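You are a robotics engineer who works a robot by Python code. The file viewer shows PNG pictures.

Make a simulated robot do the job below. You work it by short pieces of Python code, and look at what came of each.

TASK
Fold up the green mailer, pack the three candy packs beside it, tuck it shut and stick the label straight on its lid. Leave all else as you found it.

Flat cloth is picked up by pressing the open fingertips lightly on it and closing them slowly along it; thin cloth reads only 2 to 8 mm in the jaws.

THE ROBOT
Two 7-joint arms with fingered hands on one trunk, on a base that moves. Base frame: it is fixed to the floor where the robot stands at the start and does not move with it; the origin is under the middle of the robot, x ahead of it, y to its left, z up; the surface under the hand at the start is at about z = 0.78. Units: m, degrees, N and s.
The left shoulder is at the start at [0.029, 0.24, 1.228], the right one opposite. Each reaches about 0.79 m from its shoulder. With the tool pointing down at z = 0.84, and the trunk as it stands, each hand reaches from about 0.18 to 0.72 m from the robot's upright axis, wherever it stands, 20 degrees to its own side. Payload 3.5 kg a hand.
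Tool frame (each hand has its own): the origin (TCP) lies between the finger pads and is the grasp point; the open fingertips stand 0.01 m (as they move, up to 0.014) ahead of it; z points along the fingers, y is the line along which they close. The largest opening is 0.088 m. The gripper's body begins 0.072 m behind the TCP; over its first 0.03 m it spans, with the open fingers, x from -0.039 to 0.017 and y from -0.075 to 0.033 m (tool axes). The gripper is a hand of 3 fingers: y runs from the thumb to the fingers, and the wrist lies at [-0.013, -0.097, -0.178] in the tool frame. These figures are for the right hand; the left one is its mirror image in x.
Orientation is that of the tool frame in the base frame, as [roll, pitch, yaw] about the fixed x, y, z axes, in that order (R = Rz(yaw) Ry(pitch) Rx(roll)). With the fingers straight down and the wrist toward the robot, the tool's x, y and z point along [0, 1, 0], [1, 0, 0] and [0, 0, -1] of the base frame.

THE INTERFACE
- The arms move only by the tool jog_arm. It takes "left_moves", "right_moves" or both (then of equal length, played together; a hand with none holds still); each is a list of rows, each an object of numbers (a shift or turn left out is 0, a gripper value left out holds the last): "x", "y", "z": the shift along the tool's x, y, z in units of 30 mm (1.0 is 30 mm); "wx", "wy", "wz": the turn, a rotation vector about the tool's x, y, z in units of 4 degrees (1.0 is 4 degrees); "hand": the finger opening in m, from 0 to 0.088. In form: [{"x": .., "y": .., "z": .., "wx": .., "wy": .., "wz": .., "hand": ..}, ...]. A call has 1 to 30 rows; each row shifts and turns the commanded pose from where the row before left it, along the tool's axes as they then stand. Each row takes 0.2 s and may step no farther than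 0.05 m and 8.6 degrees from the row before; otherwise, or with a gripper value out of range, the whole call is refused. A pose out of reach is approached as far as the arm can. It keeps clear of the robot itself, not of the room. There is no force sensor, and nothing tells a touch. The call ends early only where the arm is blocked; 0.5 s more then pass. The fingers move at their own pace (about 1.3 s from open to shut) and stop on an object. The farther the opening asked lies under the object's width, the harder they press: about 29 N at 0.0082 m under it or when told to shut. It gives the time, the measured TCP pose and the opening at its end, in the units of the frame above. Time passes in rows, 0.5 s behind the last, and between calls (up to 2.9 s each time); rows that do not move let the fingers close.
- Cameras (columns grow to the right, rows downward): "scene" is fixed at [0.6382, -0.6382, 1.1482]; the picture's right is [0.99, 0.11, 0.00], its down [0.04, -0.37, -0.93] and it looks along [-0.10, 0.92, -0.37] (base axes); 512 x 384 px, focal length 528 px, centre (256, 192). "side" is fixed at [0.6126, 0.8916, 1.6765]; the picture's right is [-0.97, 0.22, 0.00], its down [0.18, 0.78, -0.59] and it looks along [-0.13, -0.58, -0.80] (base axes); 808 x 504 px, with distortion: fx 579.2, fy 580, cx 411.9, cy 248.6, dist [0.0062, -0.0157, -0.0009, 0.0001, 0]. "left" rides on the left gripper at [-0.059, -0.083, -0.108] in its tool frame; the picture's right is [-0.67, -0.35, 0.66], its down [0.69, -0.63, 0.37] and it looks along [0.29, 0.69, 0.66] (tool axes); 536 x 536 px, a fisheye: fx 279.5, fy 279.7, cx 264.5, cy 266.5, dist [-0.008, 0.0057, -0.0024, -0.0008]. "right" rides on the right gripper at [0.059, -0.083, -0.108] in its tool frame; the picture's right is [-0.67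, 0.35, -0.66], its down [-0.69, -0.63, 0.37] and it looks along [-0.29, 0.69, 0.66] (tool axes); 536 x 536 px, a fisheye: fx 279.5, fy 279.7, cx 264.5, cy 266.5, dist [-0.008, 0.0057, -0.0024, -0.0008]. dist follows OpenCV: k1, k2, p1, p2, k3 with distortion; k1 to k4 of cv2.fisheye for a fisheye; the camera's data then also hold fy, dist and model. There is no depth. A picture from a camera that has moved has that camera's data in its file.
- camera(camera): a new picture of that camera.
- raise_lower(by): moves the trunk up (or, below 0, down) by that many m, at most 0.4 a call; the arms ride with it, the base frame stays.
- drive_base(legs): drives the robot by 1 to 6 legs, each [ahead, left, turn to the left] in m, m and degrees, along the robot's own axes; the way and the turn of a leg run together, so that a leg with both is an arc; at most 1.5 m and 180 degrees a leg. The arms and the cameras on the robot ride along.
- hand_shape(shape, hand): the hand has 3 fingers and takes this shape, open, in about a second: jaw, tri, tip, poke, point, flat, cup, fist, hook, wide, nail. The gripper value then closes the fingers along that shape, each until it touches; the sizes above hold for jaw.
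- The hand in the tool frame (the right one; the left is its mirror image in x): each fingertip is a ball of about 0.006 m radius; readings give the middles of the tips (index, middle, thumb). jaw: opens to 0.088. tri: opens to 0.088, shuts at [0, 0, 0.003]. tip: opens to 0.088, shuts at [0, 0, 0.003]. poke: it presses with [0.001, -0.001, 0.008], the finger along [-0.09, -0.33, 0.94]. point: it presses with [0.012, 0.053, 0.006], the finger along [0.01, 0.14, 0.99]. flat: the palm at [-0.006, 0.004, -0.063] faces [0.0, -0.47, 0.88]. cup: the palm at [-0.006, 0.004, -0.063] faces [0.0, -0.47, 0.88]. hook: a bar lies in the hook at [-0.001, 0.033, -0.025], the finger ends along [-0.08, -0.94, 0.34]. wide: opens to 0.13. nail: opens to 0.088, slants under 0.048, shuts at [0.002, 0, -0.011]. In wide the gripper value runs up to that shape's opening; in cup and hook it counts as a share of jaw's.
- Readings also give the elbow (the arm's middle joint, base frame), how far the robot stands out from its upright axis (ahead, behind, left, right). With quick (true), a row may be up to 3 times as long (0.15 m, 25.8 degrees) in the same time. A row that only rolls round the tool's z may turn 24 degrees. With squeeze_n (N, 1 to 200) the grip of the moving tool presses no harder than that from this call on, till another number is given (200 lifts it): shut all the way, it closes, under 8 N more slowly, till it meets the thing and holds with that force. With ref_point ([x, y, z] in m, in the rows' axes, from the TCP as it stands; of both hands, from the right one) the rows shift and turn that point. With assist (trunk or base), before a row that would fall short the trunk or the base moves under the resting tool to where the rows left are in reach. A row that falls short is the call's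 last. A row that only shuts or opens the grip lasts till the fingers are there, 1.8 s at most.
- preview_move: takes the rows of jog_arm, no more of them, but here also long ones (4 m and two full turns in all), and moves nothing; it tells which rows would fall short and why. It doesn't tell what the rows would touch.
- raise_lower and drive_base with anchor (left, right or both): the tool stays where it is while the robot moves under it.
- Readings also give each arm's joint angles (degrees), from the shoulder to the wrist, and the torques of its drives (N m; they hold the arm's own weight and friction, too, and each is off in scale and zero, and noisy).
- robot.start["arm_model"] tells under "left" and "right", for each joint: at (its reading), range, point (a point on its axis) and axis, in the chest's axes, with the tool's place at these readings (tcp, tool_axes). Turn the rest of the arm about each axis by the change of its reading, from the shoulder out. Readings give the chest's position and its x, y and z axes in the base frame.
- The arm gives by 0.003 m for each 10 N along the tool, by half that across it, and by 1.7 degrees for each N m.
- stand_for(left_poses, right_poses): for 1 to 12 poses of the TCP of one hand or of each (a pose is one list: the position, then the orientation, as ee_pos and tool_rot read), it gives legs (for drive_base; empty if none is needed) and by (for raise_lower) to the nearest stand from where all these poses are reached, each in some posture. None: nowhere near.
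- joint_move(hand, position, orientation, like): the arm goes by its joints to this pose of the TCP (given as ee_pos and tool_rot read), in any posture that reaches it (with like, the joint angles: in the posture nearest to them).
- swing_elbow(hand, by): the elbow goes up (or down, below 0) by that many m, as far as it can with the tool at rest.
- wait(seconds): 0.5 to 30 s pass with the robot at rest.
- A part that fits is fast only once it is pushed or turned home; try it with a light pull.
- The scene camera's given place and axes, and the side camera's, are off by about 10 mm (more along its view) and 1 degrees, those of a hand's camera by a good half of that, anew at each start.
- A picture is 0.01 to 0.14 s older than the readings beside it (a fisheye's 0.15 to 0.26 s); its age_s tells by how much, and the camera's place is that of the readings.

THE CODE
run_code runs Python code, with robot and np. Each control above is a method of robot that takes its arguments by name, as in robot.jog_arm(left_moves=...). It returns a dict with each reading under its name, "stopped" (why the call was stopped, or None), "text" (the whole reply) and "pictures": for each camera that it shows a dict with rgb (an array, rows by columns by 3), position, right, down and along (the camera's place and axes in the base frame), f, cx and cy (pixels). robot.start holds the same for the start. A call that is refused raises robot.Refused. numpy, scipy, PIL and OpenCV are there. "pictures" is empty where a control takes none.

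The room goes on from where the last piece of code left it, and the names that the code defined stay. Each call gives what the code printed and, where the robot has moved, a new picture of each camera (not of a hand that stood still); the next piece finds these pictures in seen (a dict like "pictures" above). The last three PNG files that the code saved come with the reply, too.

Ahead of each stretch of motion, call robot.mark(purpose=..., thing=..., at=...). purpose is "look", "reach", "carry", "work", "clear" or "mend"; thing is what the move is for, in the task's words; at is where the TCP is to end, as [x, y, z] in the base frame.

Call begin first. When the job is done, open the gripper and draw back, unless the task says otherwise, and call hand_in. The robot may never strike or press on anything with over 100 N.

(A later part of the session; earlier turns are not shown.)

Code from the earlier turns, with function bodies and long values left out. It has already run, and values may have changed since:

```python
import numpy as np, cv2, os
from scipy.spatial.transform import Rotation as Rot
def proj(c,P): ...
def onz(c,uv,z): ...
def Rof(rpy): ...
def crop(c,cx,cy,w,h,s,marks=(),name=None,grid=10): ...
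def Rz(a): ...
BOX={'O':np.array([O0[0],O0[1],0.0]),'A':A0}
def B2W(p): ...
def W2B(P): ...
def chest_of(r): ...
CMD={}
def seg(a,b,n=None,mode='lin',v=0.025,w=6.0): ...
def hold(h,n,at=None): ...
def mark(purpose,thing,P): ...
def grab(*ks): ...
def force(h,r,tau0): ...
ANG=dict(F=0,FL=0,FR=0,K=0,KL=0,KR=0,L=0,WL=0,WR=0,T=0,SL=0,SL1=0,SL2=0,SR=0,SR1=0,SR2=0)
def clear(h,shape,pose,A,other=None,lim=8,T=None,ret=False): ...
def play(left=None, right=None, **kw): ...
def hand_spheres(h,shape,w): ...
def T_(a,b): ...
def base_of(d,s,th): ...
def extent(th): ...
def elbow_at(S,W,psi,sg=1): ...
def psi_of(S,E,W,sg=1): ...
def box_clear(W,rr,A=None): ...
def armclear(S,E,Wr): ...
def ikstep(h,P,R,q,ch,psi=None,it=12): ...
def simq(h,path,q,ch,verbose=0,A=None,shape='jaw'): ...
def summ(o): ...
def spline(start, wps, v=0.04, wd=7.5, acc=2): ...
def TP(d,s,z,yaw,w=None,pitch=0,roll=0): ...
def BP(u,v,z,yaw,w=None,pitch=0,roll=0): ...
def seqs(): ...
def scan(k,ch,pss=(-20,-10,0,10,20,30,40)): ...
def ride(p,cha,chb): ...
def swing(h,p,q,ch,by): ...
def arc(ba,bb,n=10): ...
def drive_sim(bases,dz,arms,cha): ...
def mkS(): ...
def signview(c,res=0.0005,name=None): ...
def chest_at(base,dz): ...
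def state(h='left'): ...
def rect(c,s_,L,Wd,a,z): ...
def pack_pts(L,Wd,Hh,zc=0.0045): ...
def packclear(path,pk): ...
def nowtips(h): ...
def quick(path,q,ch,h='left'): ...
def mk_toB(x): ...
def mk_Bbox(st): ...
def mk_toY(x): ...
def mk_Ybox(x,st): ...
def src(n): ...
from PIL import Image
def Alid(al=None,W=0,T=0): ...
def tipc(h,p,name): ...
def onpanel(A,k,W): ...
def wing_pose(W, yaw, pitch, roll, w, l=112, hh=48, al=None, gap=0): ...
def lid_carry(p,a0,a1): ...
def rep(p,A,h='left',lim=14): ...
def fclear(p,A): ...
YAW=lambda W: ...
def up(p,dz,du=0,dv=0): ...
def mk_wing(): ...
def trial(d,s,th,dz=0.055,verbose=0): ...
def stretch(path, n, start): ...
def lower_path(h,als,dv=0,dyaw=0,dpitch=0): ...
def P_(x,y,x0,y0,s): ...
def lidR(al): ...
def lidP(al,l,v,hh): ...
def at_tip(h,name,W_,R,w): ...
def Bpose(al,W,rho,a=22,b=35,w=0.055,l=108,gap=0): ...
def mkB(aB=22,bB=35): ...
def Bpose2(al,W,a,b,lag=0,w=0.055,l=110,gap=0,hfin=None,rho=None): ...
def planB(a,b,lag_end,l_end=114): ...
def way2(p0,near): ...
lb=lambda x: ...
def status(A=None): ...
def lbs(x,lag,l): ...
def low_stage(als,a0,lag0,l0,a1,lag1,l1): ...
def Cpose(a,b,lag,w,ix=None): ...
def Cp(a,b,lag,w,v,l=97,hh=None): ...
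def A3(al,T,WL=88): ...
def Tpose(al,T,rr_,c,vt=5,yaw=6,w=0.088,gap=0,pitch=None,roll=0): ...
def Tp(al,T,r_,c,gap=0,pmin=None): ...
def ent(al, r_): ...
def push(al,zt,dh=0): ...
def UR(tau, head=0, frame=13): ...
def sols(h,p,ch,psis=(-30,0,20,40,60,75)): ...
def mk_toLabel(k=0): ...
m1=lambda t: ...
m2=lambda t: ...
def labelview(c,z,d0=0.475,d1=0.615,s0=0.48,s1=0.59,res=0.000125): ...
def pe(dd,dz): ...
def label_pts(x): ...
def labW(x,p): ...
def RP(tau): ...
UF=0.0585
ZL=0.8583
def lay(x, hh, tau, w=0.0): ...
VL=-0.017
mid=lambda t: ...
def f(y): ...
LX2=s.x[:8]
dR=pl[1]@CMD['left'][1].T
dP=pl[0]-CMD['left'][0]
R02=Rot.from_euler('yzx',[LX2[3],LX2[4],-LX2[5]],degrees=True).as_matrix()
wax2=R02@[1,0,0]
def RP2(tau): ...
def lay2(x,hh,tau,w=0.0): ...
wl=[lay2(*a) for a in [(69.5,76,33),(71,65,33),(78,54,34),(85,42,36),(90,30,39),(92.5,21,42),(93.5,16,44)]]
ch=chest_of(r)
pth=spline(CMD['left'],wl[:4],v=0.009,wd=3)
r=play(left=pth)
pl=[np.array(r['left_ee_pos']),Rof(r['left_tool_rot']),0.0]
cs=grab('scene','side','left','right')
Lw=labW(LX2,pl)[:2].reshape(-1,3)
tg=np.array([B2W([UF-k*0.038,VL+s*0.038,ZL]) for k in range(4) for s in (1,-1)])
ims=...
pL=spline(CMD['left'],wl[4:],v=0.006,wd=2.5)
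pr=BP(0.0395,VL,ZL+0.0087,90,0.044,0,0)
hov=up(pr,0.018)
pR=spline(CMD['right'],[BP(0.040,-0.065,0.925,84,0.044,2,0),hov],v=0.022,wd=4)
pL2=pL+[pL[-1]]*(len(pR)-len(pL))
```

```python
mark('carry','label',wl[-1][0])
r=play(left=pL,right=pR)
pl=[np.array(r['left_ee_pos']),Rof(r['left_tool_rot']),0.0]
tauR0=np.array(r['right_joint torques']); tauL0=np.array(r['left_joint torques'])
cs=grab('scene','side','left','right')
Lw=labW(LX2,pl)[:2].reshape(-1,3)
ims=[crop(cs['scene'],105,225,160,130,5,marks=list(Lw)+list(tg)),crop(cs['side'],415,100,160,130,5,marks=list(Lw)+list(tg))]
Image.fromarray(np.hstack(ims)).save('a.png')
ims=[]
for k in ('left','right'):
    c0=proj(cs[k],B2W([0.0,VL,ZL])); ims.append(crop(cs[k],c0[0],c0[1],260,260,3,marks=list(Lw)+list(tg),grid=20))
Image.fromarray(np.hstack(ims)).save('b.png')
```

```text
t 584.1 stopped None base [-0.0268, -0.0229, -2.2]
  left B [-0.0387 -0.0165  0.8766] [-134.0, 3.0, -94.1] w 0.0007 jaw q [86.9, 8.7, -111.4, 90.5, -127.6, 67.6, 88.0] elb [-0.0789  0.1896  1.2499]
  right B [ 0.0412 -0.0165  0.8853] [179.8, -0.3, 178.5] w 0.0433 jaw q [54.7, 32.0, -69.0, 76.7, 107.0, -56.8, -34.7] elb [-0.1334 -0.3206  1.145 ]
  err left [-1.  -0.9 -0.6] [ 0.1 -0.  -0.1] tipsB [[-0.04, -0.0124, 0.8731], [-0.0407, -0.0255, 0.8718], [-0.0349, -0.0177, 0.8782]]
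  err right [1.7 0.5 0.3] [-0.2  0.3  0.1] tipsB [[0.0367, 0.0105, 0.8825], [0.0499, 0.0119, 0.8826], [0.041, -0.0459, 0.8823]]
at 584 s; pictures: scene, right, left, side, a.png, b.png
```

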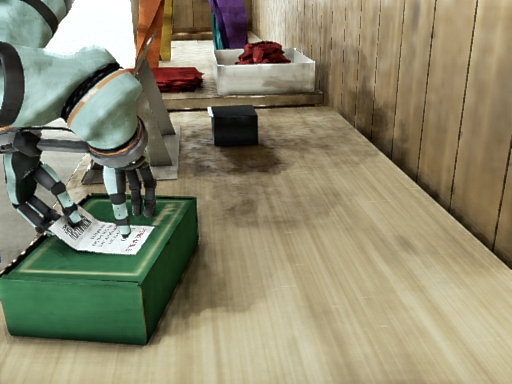

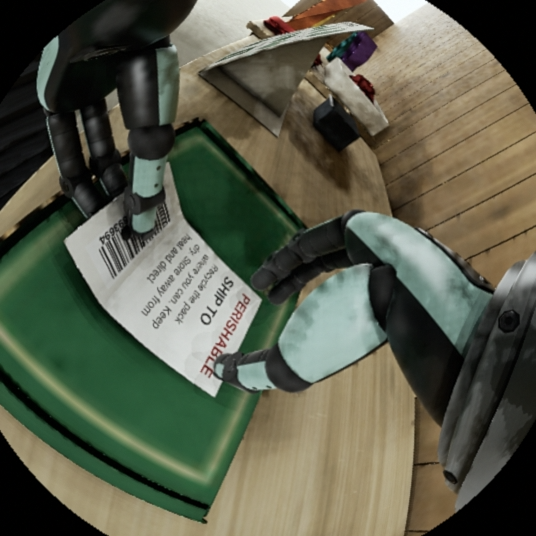

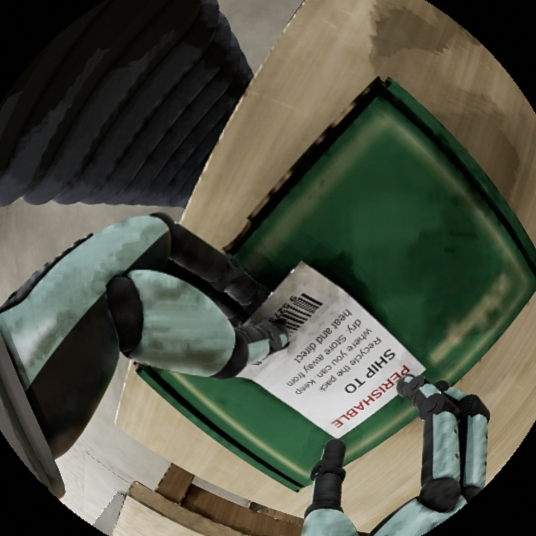

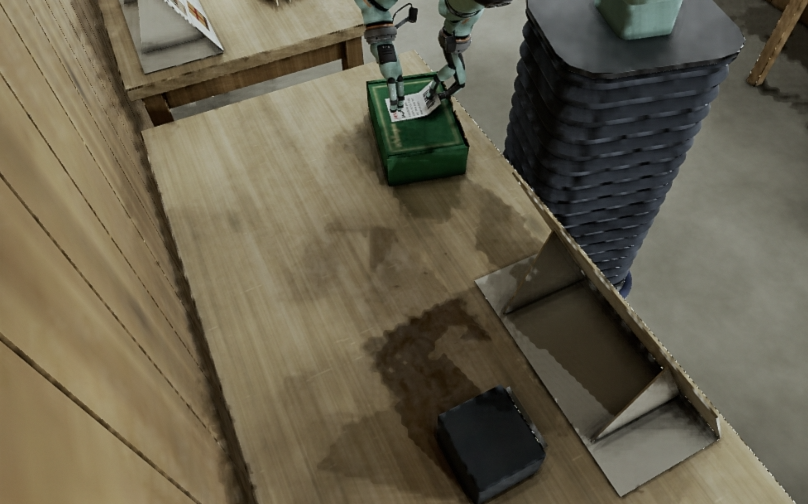

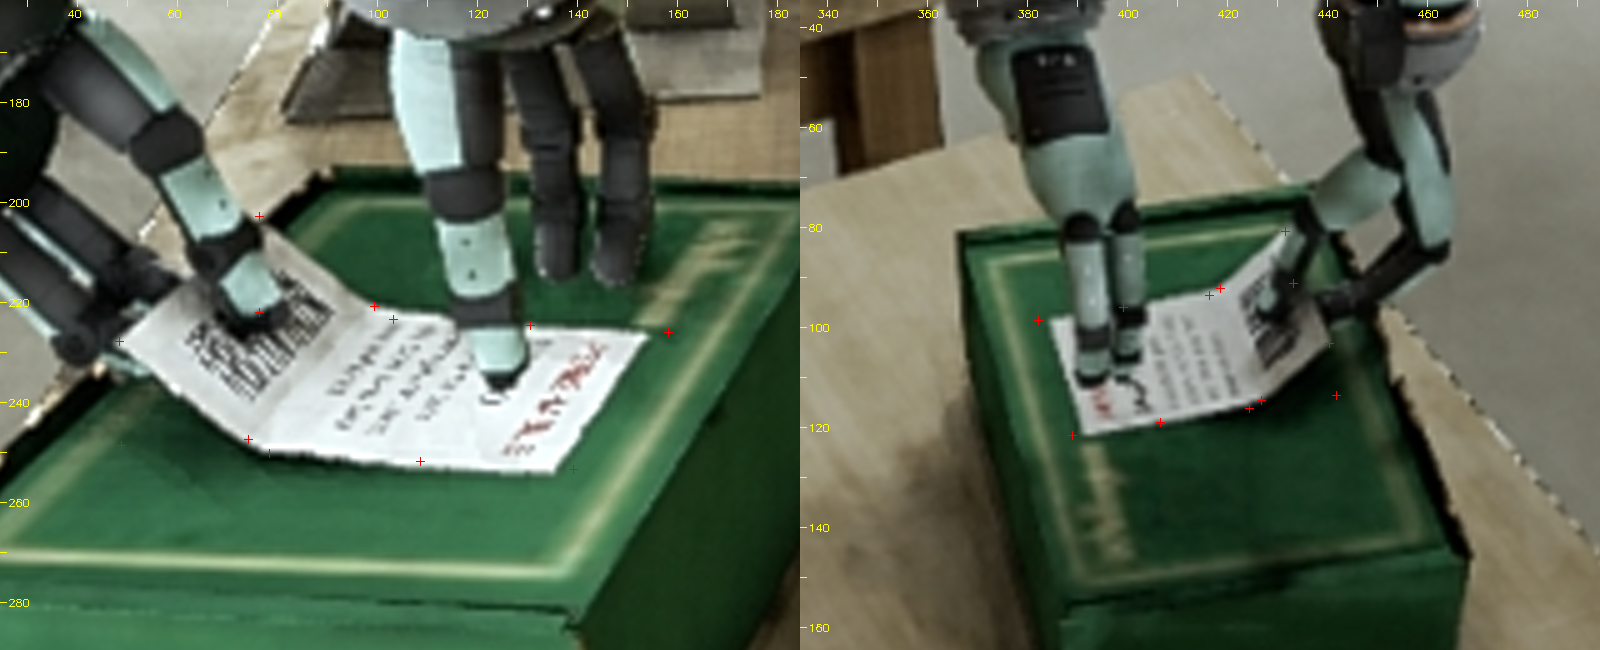

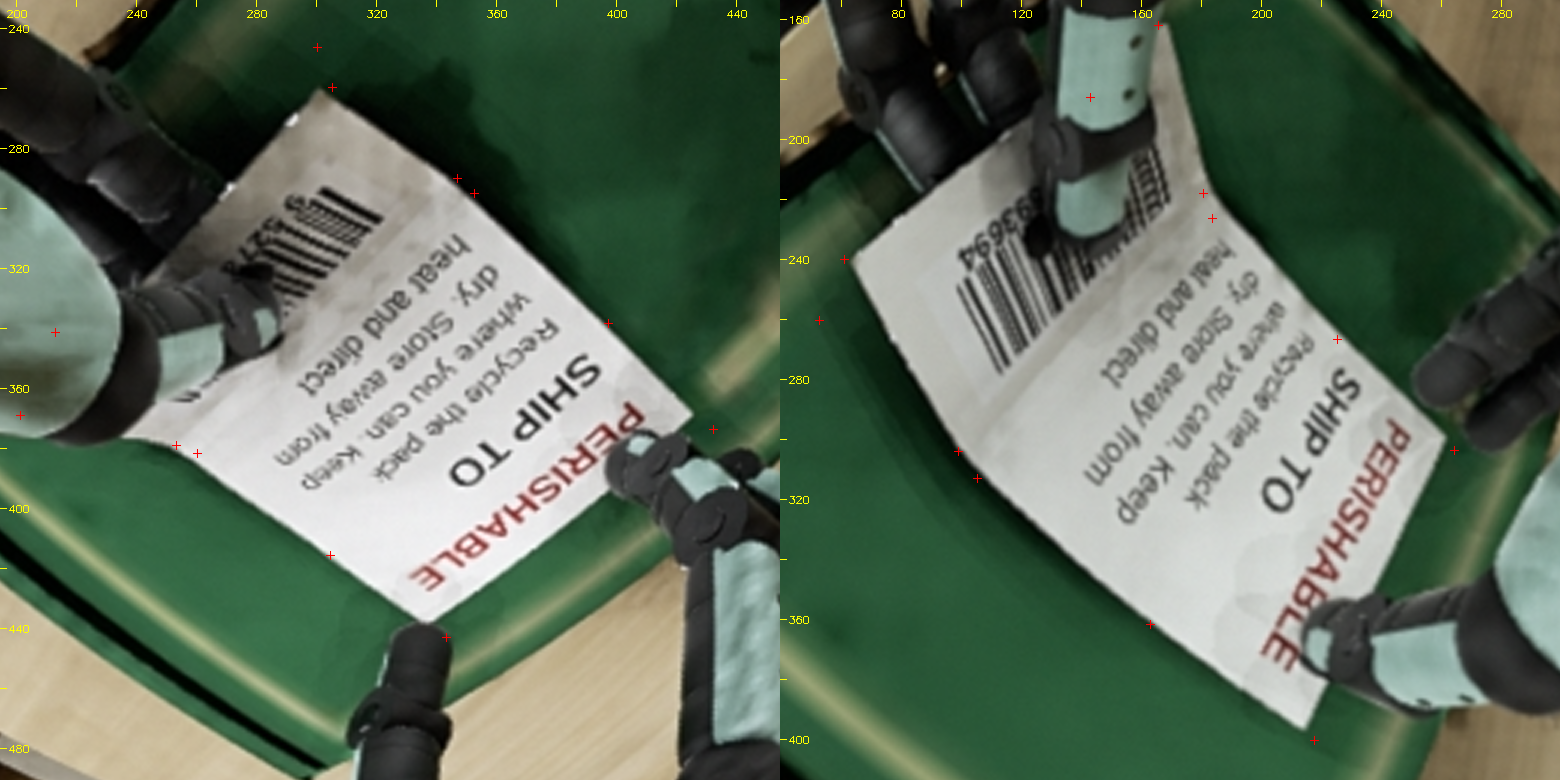

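```python
def bx(k,px,py,s=3,w=260):
    c0=proj(cs[k],B2W([0.0,VL,ZL])); x0=int(c0[0]-w/2); y0=int(c0[1]-w/2)
    return np.array([(px-(s-1)/2)/s+x0,(py-(s-1)/2)/s+y0])
for k,pts in (('left',[(693,413),(428,623)]),('right',[(666,437),(527,729)])):
    Q=[W2B(onz(cs[k],bx(k,*p),ZL+0.0003)) for p in pts]; d=Q[0]-Q[1]
    print(k,np.round(np.array(Q)*1000,1).tolist(),'len',np.linalg.norm(d)*1000,'ang',np.degrees(np.arctan2(-d[0],d[1])))
```

```text
left [[51.2, 20.4, 858.6], [51.5, -54.4, 858.6]] len 74.82572256305554 ang 0.2121455655097686
right [[55.0, 21.9, 858.6], [56.0, -54.1, 858.6]] len 75.97661034049827 ang 0.7393175232184442
at 584 s; pictures: none, as the robot has not moved
```

```python
pr=BP(0.0345,VL,ZL+0.0087,90,0.044,0,0)
path=[up(pr,0.009,du=0.0015),up(pr,0.003),up(pr,-0.001),up(pr,-0.004),up(pr,-0.004)]
mark('work','label',path[-1][0])
r=play(right=path)
print('F',force('right',r,tauR0),force('left',r,tauL0))
cs=grab('scene','side','left','right')
ims=[crop(cs['scene'],105,225,160,130,5),crop(cs['side'],415,100,160,130,5)]
Image.fromarray(np.hstack(ims)).save('a.png')
```

```text
t 585.6 stopped None base [-0.0268, -0.0229, -2.2]
  left B [-0.039  -0.0162  0.8765] [-134.0, 3.0, -94.1] w 0.0007 jaw q [86.8, 8.7, -111.4, 90.3, -127.5, 67.6, 87.9] elb [-0.0752  0.1913  1.2477]
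  right B [ 0.0342 -0.0167  0.8667] [179.7, 0.0, 178.9] w 0.0441 jaw q [52.9, 30.4, -68.9, 74.3, 106.2, -55.8, -37.6] elb [-0.139  -0.317   1.1326]
  err right [-0.3  0.3  3.7] [-0.3  0.  -0.3] tipsB [[0.0286, 0.0111, 0.8639], [0.0436, 0.01, 0.8644], [0.0335, -0.045, 0.8648]]
F [-0.1621  0.2245  8.7984] [ 1.1748  0.7249 -1.3443]
at 586 s; pictures: scene, right, side, a.png
```

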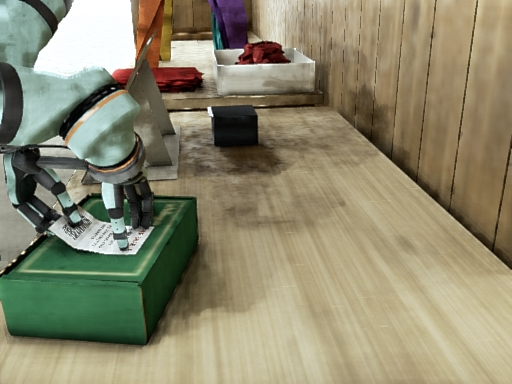

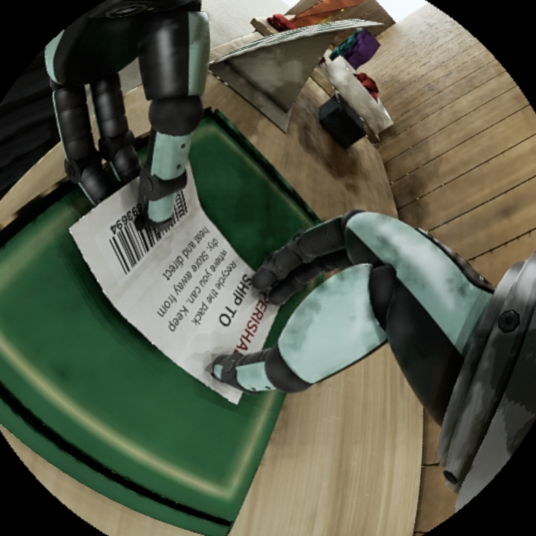

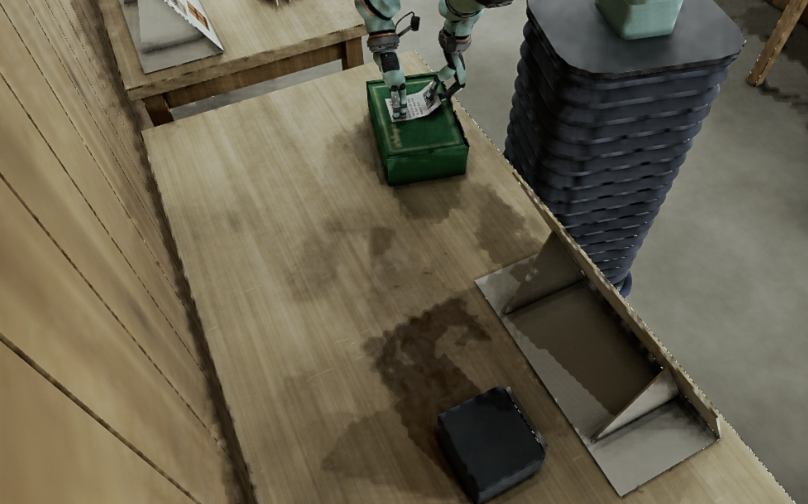

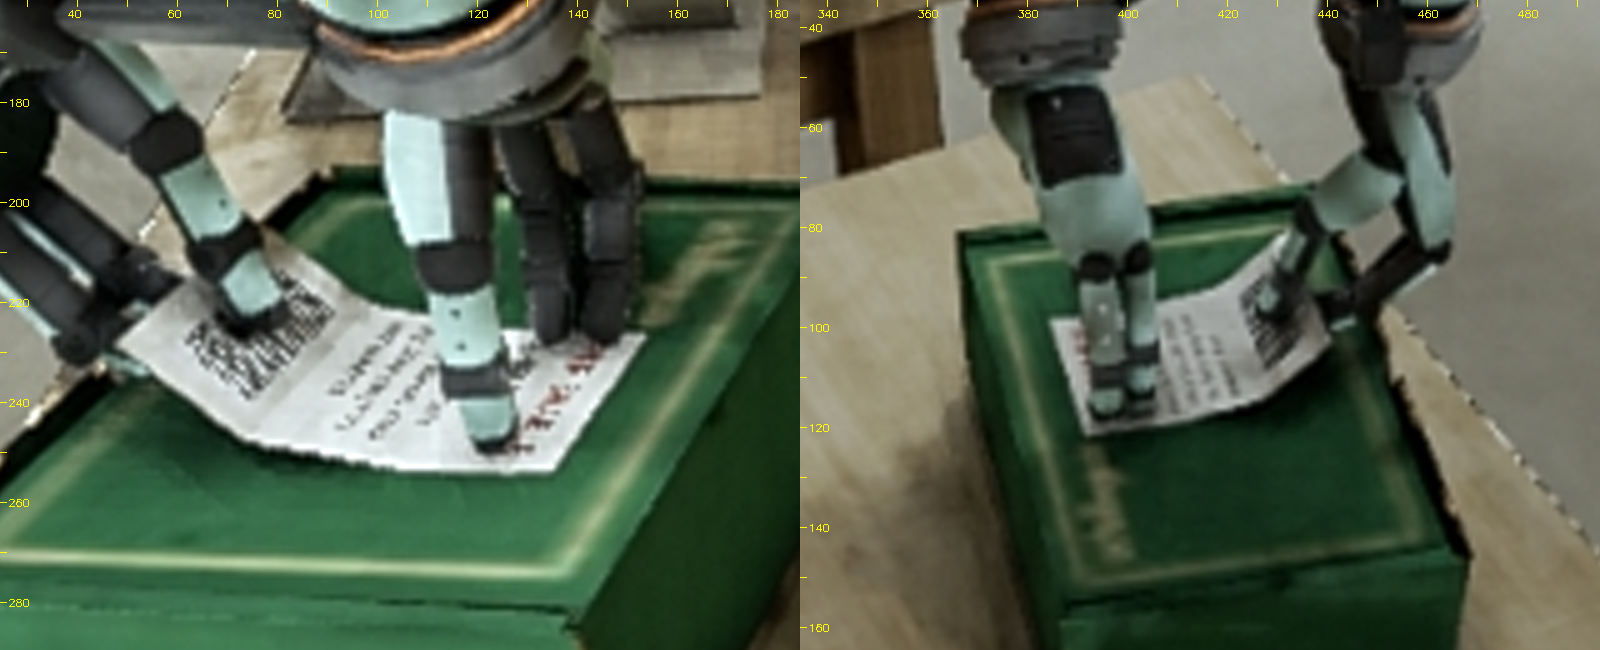

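```python
p0=CMD['left']; R=p0[1]
po=[p0[0]+R@np.array([0,-0.0105,0]),R,0.020]
po1=[p0[0]+R@np.array([0,-0.006,0]),R,0.020]
pb=up(po,0.016,du=-0.028)
pb2=up(po,0.034,du=-0.040,dv=0.012); pb2[2]=0.028
pe=[B2W([-0.055,0.125,0.975]),Rz(-12)@RP2(50),0.080]
pathL=[po1,po]+spline(po,[pb,pb2],v=0.012,wd=5,acc=1)
pathL2=spline(pb2,[pe],v=0.035,wd=6)
full=[po1,po]+spline(po,[pb,pb2,pe],v=0.022,wd=6,acc=3)
o=simq('left',full,np.array(r['left_joint angles']),chest_of(r),A=ANG); print(summ(o)); print([round(x['hbody']) for x in o])
for p in full: print(np.round(W2B(p[0]),4),round(p[2],3),clear('left','jaw',p,ANG,other=('right','jaw',CMD['right'])),np.round(W2B(tipc('left',p,'thumb')),4),np.round(W2B(tipc('left',p,'middle')),4))
for u in (-0.003,-0.041):
    p=BP(u,VL,ZL+0.0087,90,0.044,0,0); o=simq('right',seg(CMD['right'],p,n=4),np.array(r['right_joint angles']),chest_of(r),A=ANG); print(u,summ(o),o[-1]['hbody'],clear('right','jaw',p,ANG,other=('left','jaw',pe),ret=True)['other'])
```

```text
e=0 asign=227 abox=175 hsign=197 hdisp=499 hbox=5 dq=6 lim=21 psi[25,33] |q6|>=63
[96, 101, 96, 89, 82, 76, 81, 81, 82, 84, 88, 92, 97, 100]
[-0.0336 -0.016   0.8815] 0.02 L:middle0=4 [-0.0201 -0.0172  0.8917] [-0.0429 -0.0238  0.8674]
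[-0.0304 -0.0164  0.8847] 0.02 L:middle0=7 [-0.017  -0.0176  0.895 ] [-0.0398 -0.0242  0.8707]
[-0.0364 -0.0165  0.8869] 0.02  [-0.0229 -0.0177  0.8972] [-0.0458 -0.0243  0.8729]
[-0.0476 -0.0166  0.8925] 0.02  [-0.0341 -0.0178  0.9027] [-0.057  -0.0244  0.8784]
[-0.0606 -0.0159  0.9029] 0.021  [-0.0468 -0.0172  0.9136] [-0.0704 -0.0237  0.8885]
[-0.0704 -0.0044  0.9187] 0.028  [-0.0544 -0.0059  0.9318] [-0.0826 -0.0119  0.9018]
[-0.0707  0.0092  0.9302] 0.036  [-0.052   0.0069  0.946 ] [-0.0861  0.0025  0.9108]
[-0.0706  0.0247  0.9413] 0.044  [-0.0492  0.0213  0.9595] [-0.0893  0.0189  0.9194]
[-0.0699  0.0421  0.9514] 0.051  [-0.0456  0.0375  0.972 ] [-0.0918  0.0375  0.9271]
[-0.068   0.0616  0.9603] 0.059  [-0.041   0.0556  0.9832] [-0.0933  0.0583  0.9337]
[-0.0648  0.0833  0.9675] 0.067  [-0.0349  0.0757  0.9927] [-0.0933  0.0816  0.9388]
[-0.0605  0.1036  0.9721] 0.074  [-0.0283  0.0946  0.9991] [-0.092   0.1034  0.9416]
[-0.0569  0.1179  0.9743] 0.078  [-0.0232  0.1079  1.0024] [-0.0902  0.1188  0.9426]
[-0.055  0.125  0.975] 0.08  [-0.0205  0.1144  1.0037] [-0.0892  0.1263  0.9428]
-0.003 e=0 asign=460 abox=142 hsign=363 hdisp=601 hbox=-2 dq=3 lim=54 psi[-13,-12] |q6|>=52 143.91807161711077 ('index2/thumb0', np.float64(110.95821249117883))
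-0.041 e=0 asign=455 abox=142 hsign=352 hdisp=601 hbox=-2 dq=5 lim=49 psi[-12,-11] |q6|>=50 106.45117507869755 ('index2/middle0', np.float64(107.87963681642971))
at 586 s; pictures: none, as the robot has not moved
```

```python
mark('clear','label',pb2[0])
pathL=[po1,po]+spline(po,[pb,pb2],v=0.014,wd=5,acc=1)
r=play(left=pathL,right=[up(pr,-0.005)])
print('F',force('right',r,tauR0),force('left',r,tauL0))
cs=grab('scene','side','left','right')
ims=[crop(cs['scene'],95,225,160,130,5),crop(cs['side'],425,100,160,130,5)]
Image.fromarray(np.hstack(ims)).save('a.png')
```

```text
t 588.2 stopped None base [-0.0268, -0.0229, -2.2]
  left B [-0.0703 -0.0026  0.9196] [-134.0, 3.0, -94.1] w 0.0288 jaw q [91.9, 13.0, -109.4, 103.7, -129.5, 71.8, 94.3] elb [-0.0727  0.202   1.2802]
  right B [ 0.034  -0.0169  0.8672] [179.3, 0.0, 179.1] w 0.0424 jaw q [52.7, 30.4, -68.7, 74.4, 106.3, -55.7, -38.0] elb [-0.1383 -0.3129  1.1329]
  err left [0.1 1.8 0.9] [ 0.1 -0.  -0.1] tipsB [[-0.0811, 0.0033, 0.9037], [-0.0817, -0.0105, 0.9023], [-0.0547, -0.0046, 0.9326]]
  err right [-0.5  0.1  5.2] [-0.7  0.  -0.5] tipsB [[0.0283, 0.0109, 0.8646], [0.0437, 0.011, 0.8649], [0.035, -0.0442, 0.8654]]
F [-0.6536 -1.1265  9.9511] [ 0.1029  0.7108 -0.235 ]
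at 588 s; pictures: scene, left, side, a.png
```

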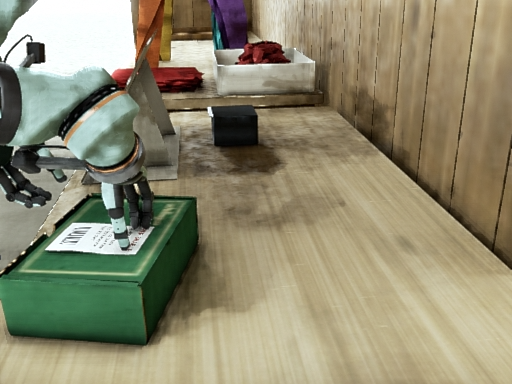

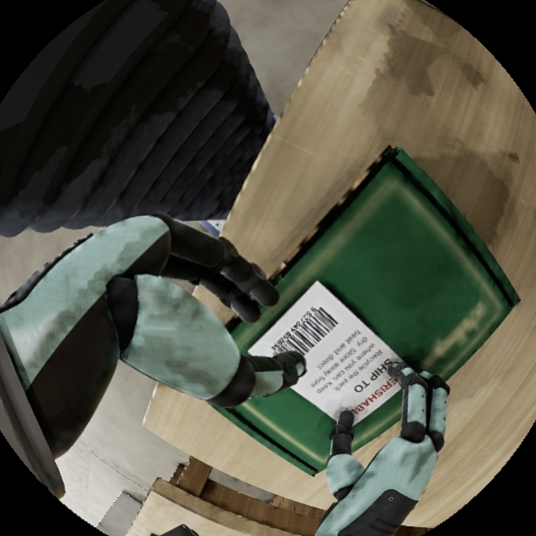

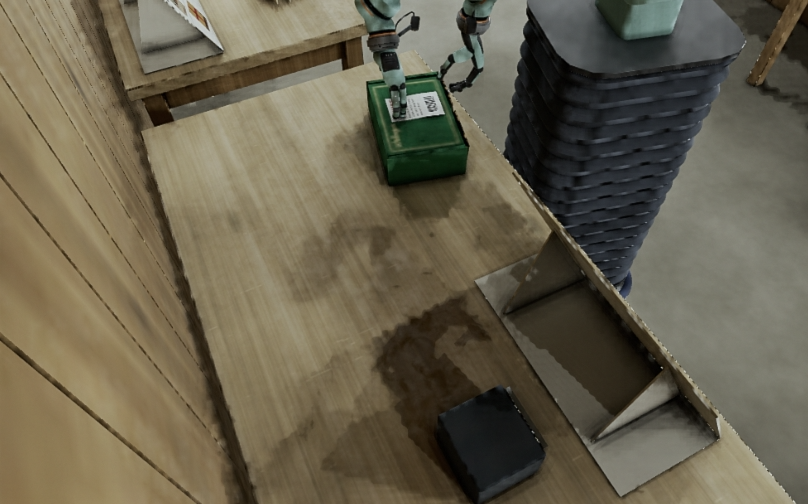

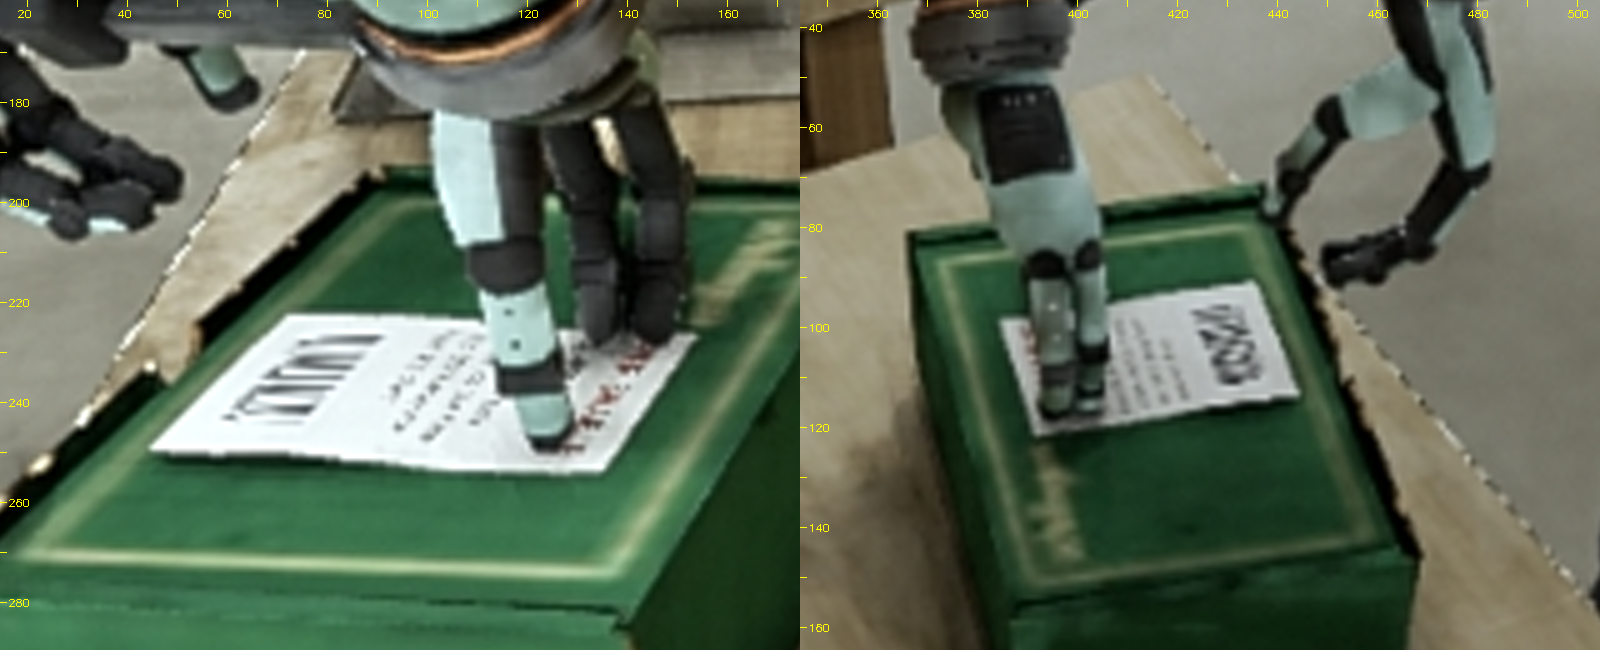

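```python
cs0=cs
pm=BP(-0.002,VL,ZL+0.0087,90,0.044,0,0)
pathL=spline(CMD['left'],[pe],v=0.028,wd=6)
pathR=hold('right',1)+[up(pr,0.003),up(pr,0.009,du=-0.009),up(pm,0.010,du=0.011),up(pm,0.005,du=0.001),up(pm,0.0),up(pm,-0.004),up(pm,-0.006),up(pm,-0.006)]
n=max(len(pathL),len(pathR)); A_=pathL+[pathL[-1]]*(n-len(pathL)); B_=pathR+[pathR[-1]]*(n-len(pathR))
cl=[(clear('right','jaw',b,ANG,other=('left','jaw',a),ret=True)['other'][1]).round() for a,b in zip(A_,B_)]
print(cl)
assert min(cl)>25
mark('work','label',pathR[-1][0])
r=play(left=pathL,right=pathR)
print('F',force('right',r,tauR0))
cs=grab('scene','side','left','right')
ims=[crop(cs['scene'],95,225,160,130,5),crop(cs['side'],425,100,160,130,5)]
Image.fromarray(np.hstack(ims)).save('a.png')
```

```text
[np.float64(59.0), np.float64(58.0), np.float64(54.0), np.float64(58.0), np.float64(80.0), np.float64(102.0), np.float64(113.0), np.float64(114.0), np.float64(114.0)]
t 591.0 stopped None base [-0.0268, -0.0229, -2.2]
  left B [-0.0551  0.1249  0.9739] [-140.2, 2.3, -106.6] w 0.0788 jaw q [98.3, 41.5, -115.0, 123.4, -121.4, 62.6, 72.2] elb [-0.0826  0.3375  1.3554]
  right B [-0.0017 -0.0166  0.8663] [179.8, -0.1, 178.9] w 0.0442 jaw q [50.5, 34.3, -71.1, 84.7, 99.4, -52.5, -30.5] elb [-0.149  -0.3346  1.1317]
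  err left [-0.1 -0.1 -1.1] [-0.1  0.3 -0. ] tipsB [[-0.0855, 0.1396, 0.9414], [-0.0899, 0.1258, 0.9423], [-0.0202, 0.1133, 1.0023]]
  err right [0.3 0.4 5.3] [-0.2  0.1 -0.3] tipsB [[-0.0073, 0.0112, 0.8635], [0.0081, 0.0113, 0.8638], [-0.0019, -0.046, 0.8633]]
F [-1.043  -0.6818 12.5123]
at 591 s; pictures: scene, right, left, side, a.png
```

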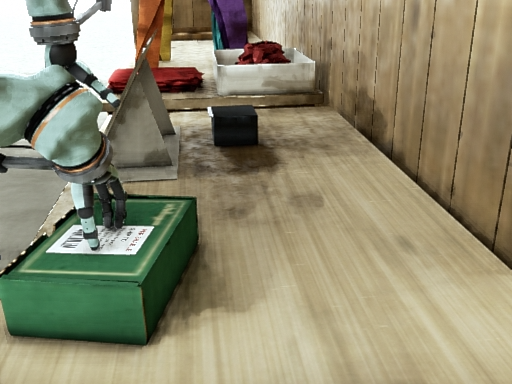

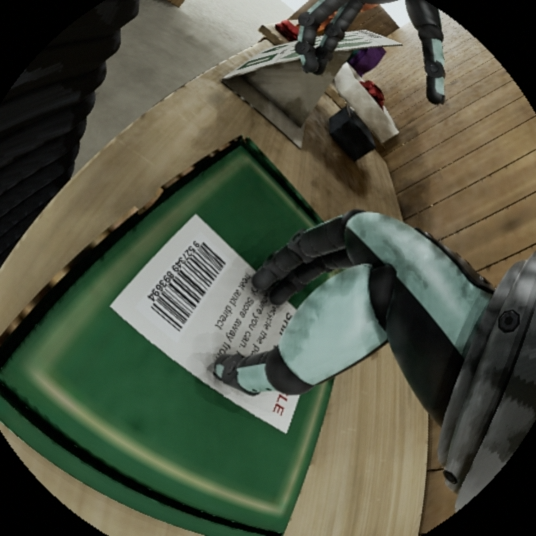

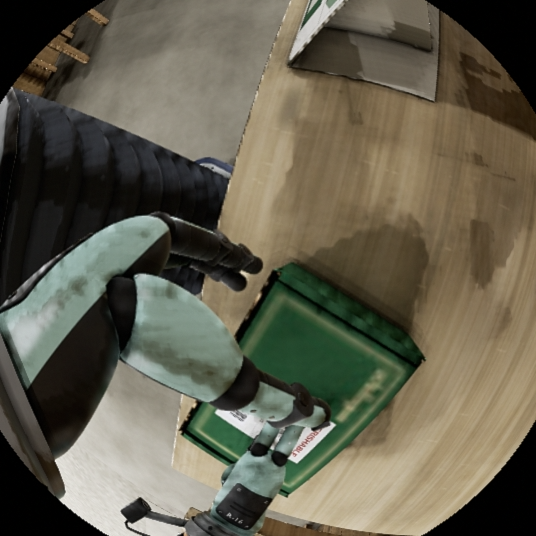

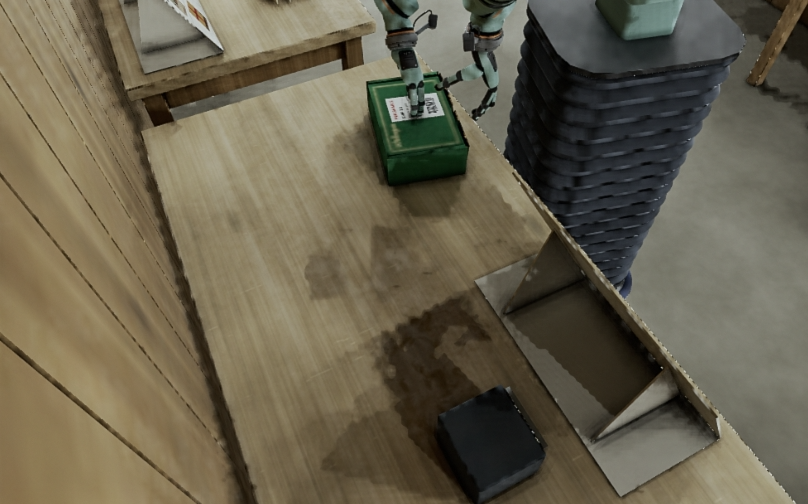

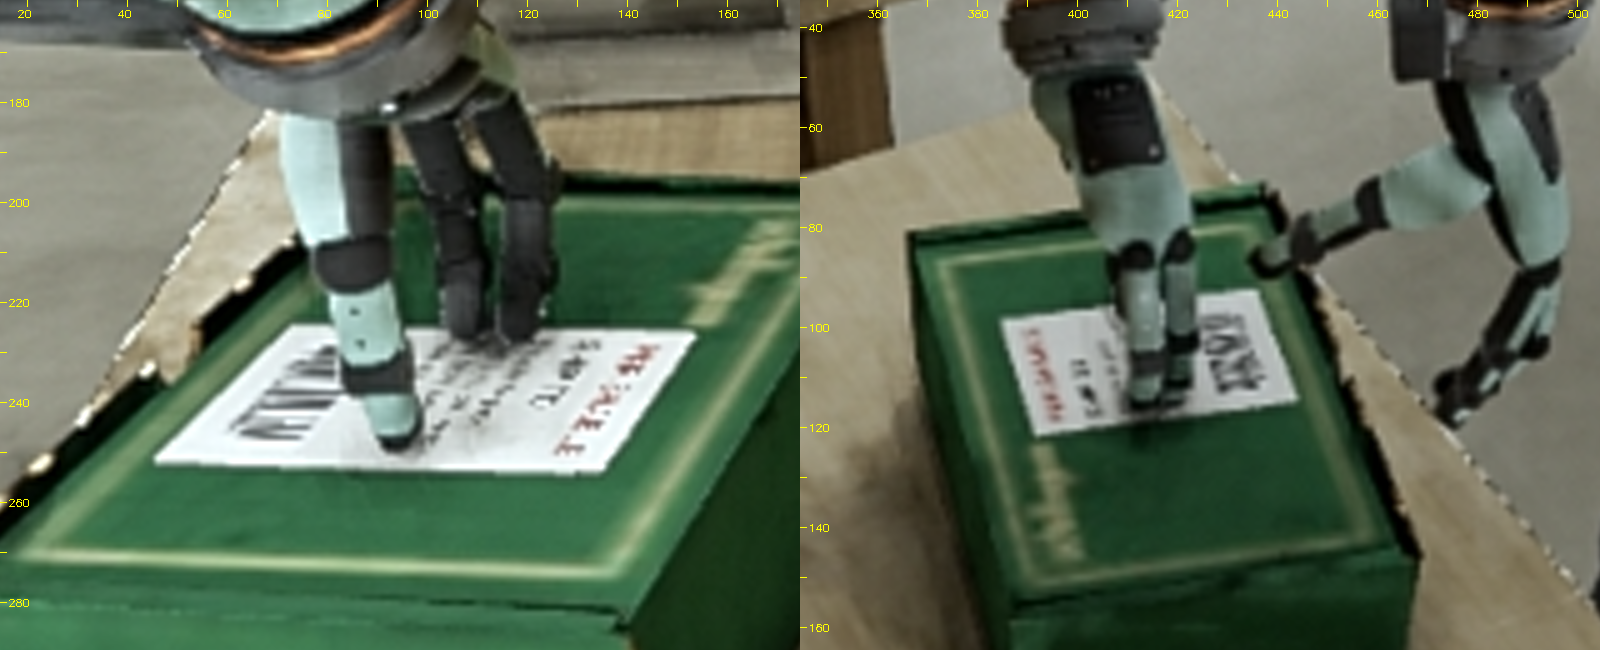

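```python
pn=BP(-0.041,VL,ZL+0.0087,90,0.044,0,0)
pathR=[up(pm,0.002),up(pm,0.008,du=-0.009),up(pn,0.009,du=0.012),up(pn,0.005,du=0.001),up(pn,0.0),up(pn,-0.004),up(pn,-0.006),up(pn,-0.006)]
mark('work','label',pathR[-1][0])
r=play(right=pathR)
print('F',force('right',r,tauR0))
cs=grab('scene','side','left','right')
ims=[crop(cs['scene'],95,225,160,130,5),crop(cs['side'],425,100,160,130,5)]
Image.fromarray(np.hstack(ims)).save('a.png')
```

```text
t 592.7 stopped None base [-0.0268, -0.0229, -2.2]
  left B [-0.0547  0.1248  0.9738] [-140.2, 2.3, -106.6] w 0.0788 jaw q [98.5, 41.7, -114.9, 123.7, -121.3, 62.7, 72.2] elb [-0.0804  0.3351  1.3572]
  right B [-0.0418 -0.0152  0.8641] [179.8, -0.1, 178.9] w 0.0443 jaw q [49.2, 38.0, -74.4, 94.7, 91.3, -49.1, -21.9] elb [-0.159  -0.3541  1.1313]
  err right [-0.8  1.8  3.1] [-0.2  0.1 -0.3] tipsB [[-0.0474, 0.0126, 0.8613], [-0.0319, 0.0126, 0.8616], [-0.0422, -0.0444, 0.861]]
F [ 1.0029 -1.2829  8.461 ]
at 593 s; pictures: scene, right, side, a.png
```

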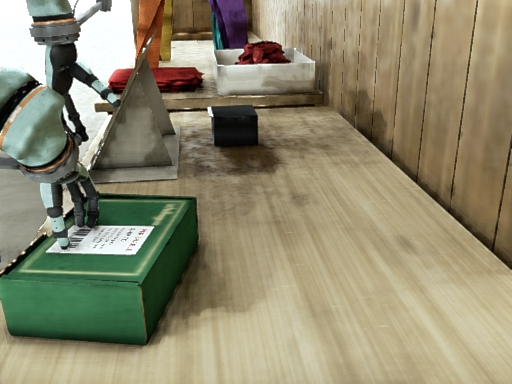

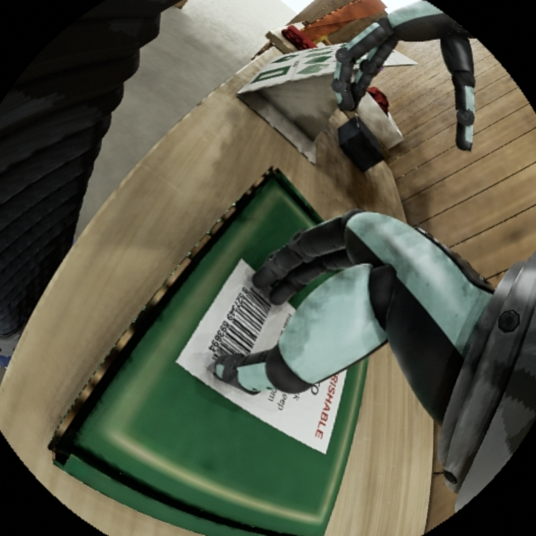

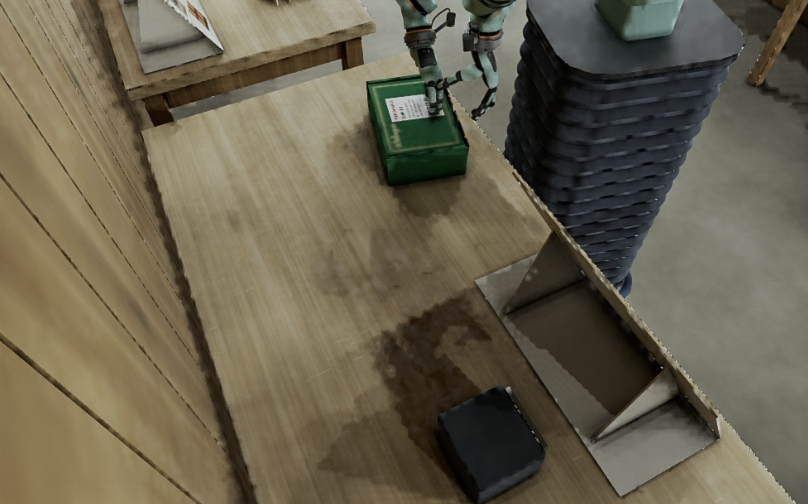

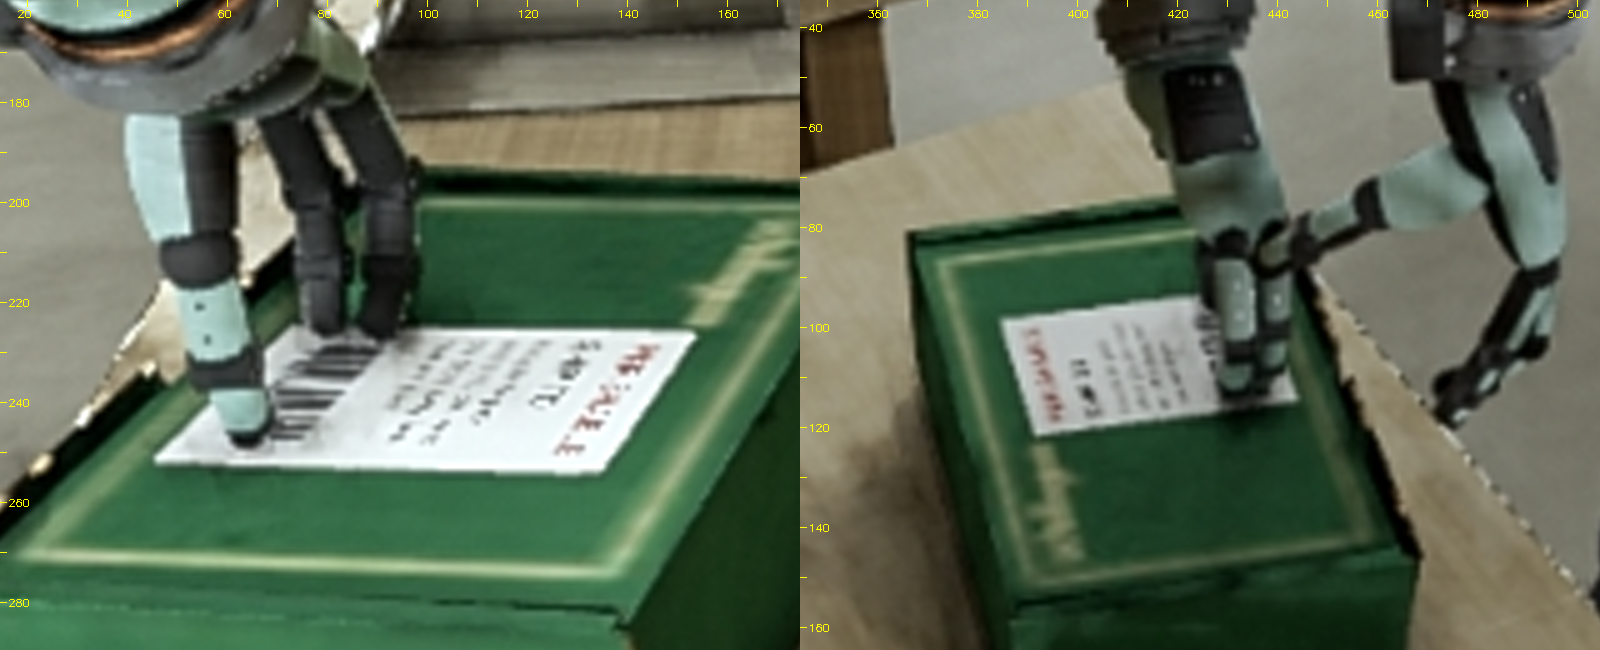

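```python
cs1=cs
pathR=[up(pn,-0.008),up(pn,-0.008),up(pn,-0.007,du=0.004),up(pn,-0.006,du=0.010),up(pn,-0.0055,du=0.016)]
mark('work','label',pathR[-1][0])
r=play(right=pathR)
print('F',force('right',r,tauR0))
cs=grab('scene','side','left','right')
ims=[crop(cs1['scene'],105,250,210,200,3.8),crop(cs['scene'],105,250,210,200,3.8)]
Image.fromarray(np.hstack(ims)).save('a.png')
```

```text
t 594.2 stopped None base [-0.0268, -0.0229, -2.2]
  left B [-0.055   0.1248  0.9738] [-140.2, 2.3, -106.6] w 0.0788 jaw q [98.5, 41.7, -114.9, 123.6, -121.2, 62.7, 72.0] elb [-0.0804  0.3351  1.3572]
  right B [-0.0287 -0.0149  0.8646] [179.6, -0.1, 179.0] w 0.0435 jaw q [50.1, 36.8, -73.7, 91.2, 94.8, -49.9, -25.1] elb [-0.1516 -0.3469  1.1337]
  err right [-3.7  2.1  3.1] [-0.4  0.1 -0.4] tipsB [[-0.0344, 0.0129, 0.8619], [-0.0189, 0.013, 0.8624], [-0.0296, -0.0428, 0.862]]
F [-3.5756 -0.632  10.5608]
at 594 s; pictures: scene, right, side, a.png
```

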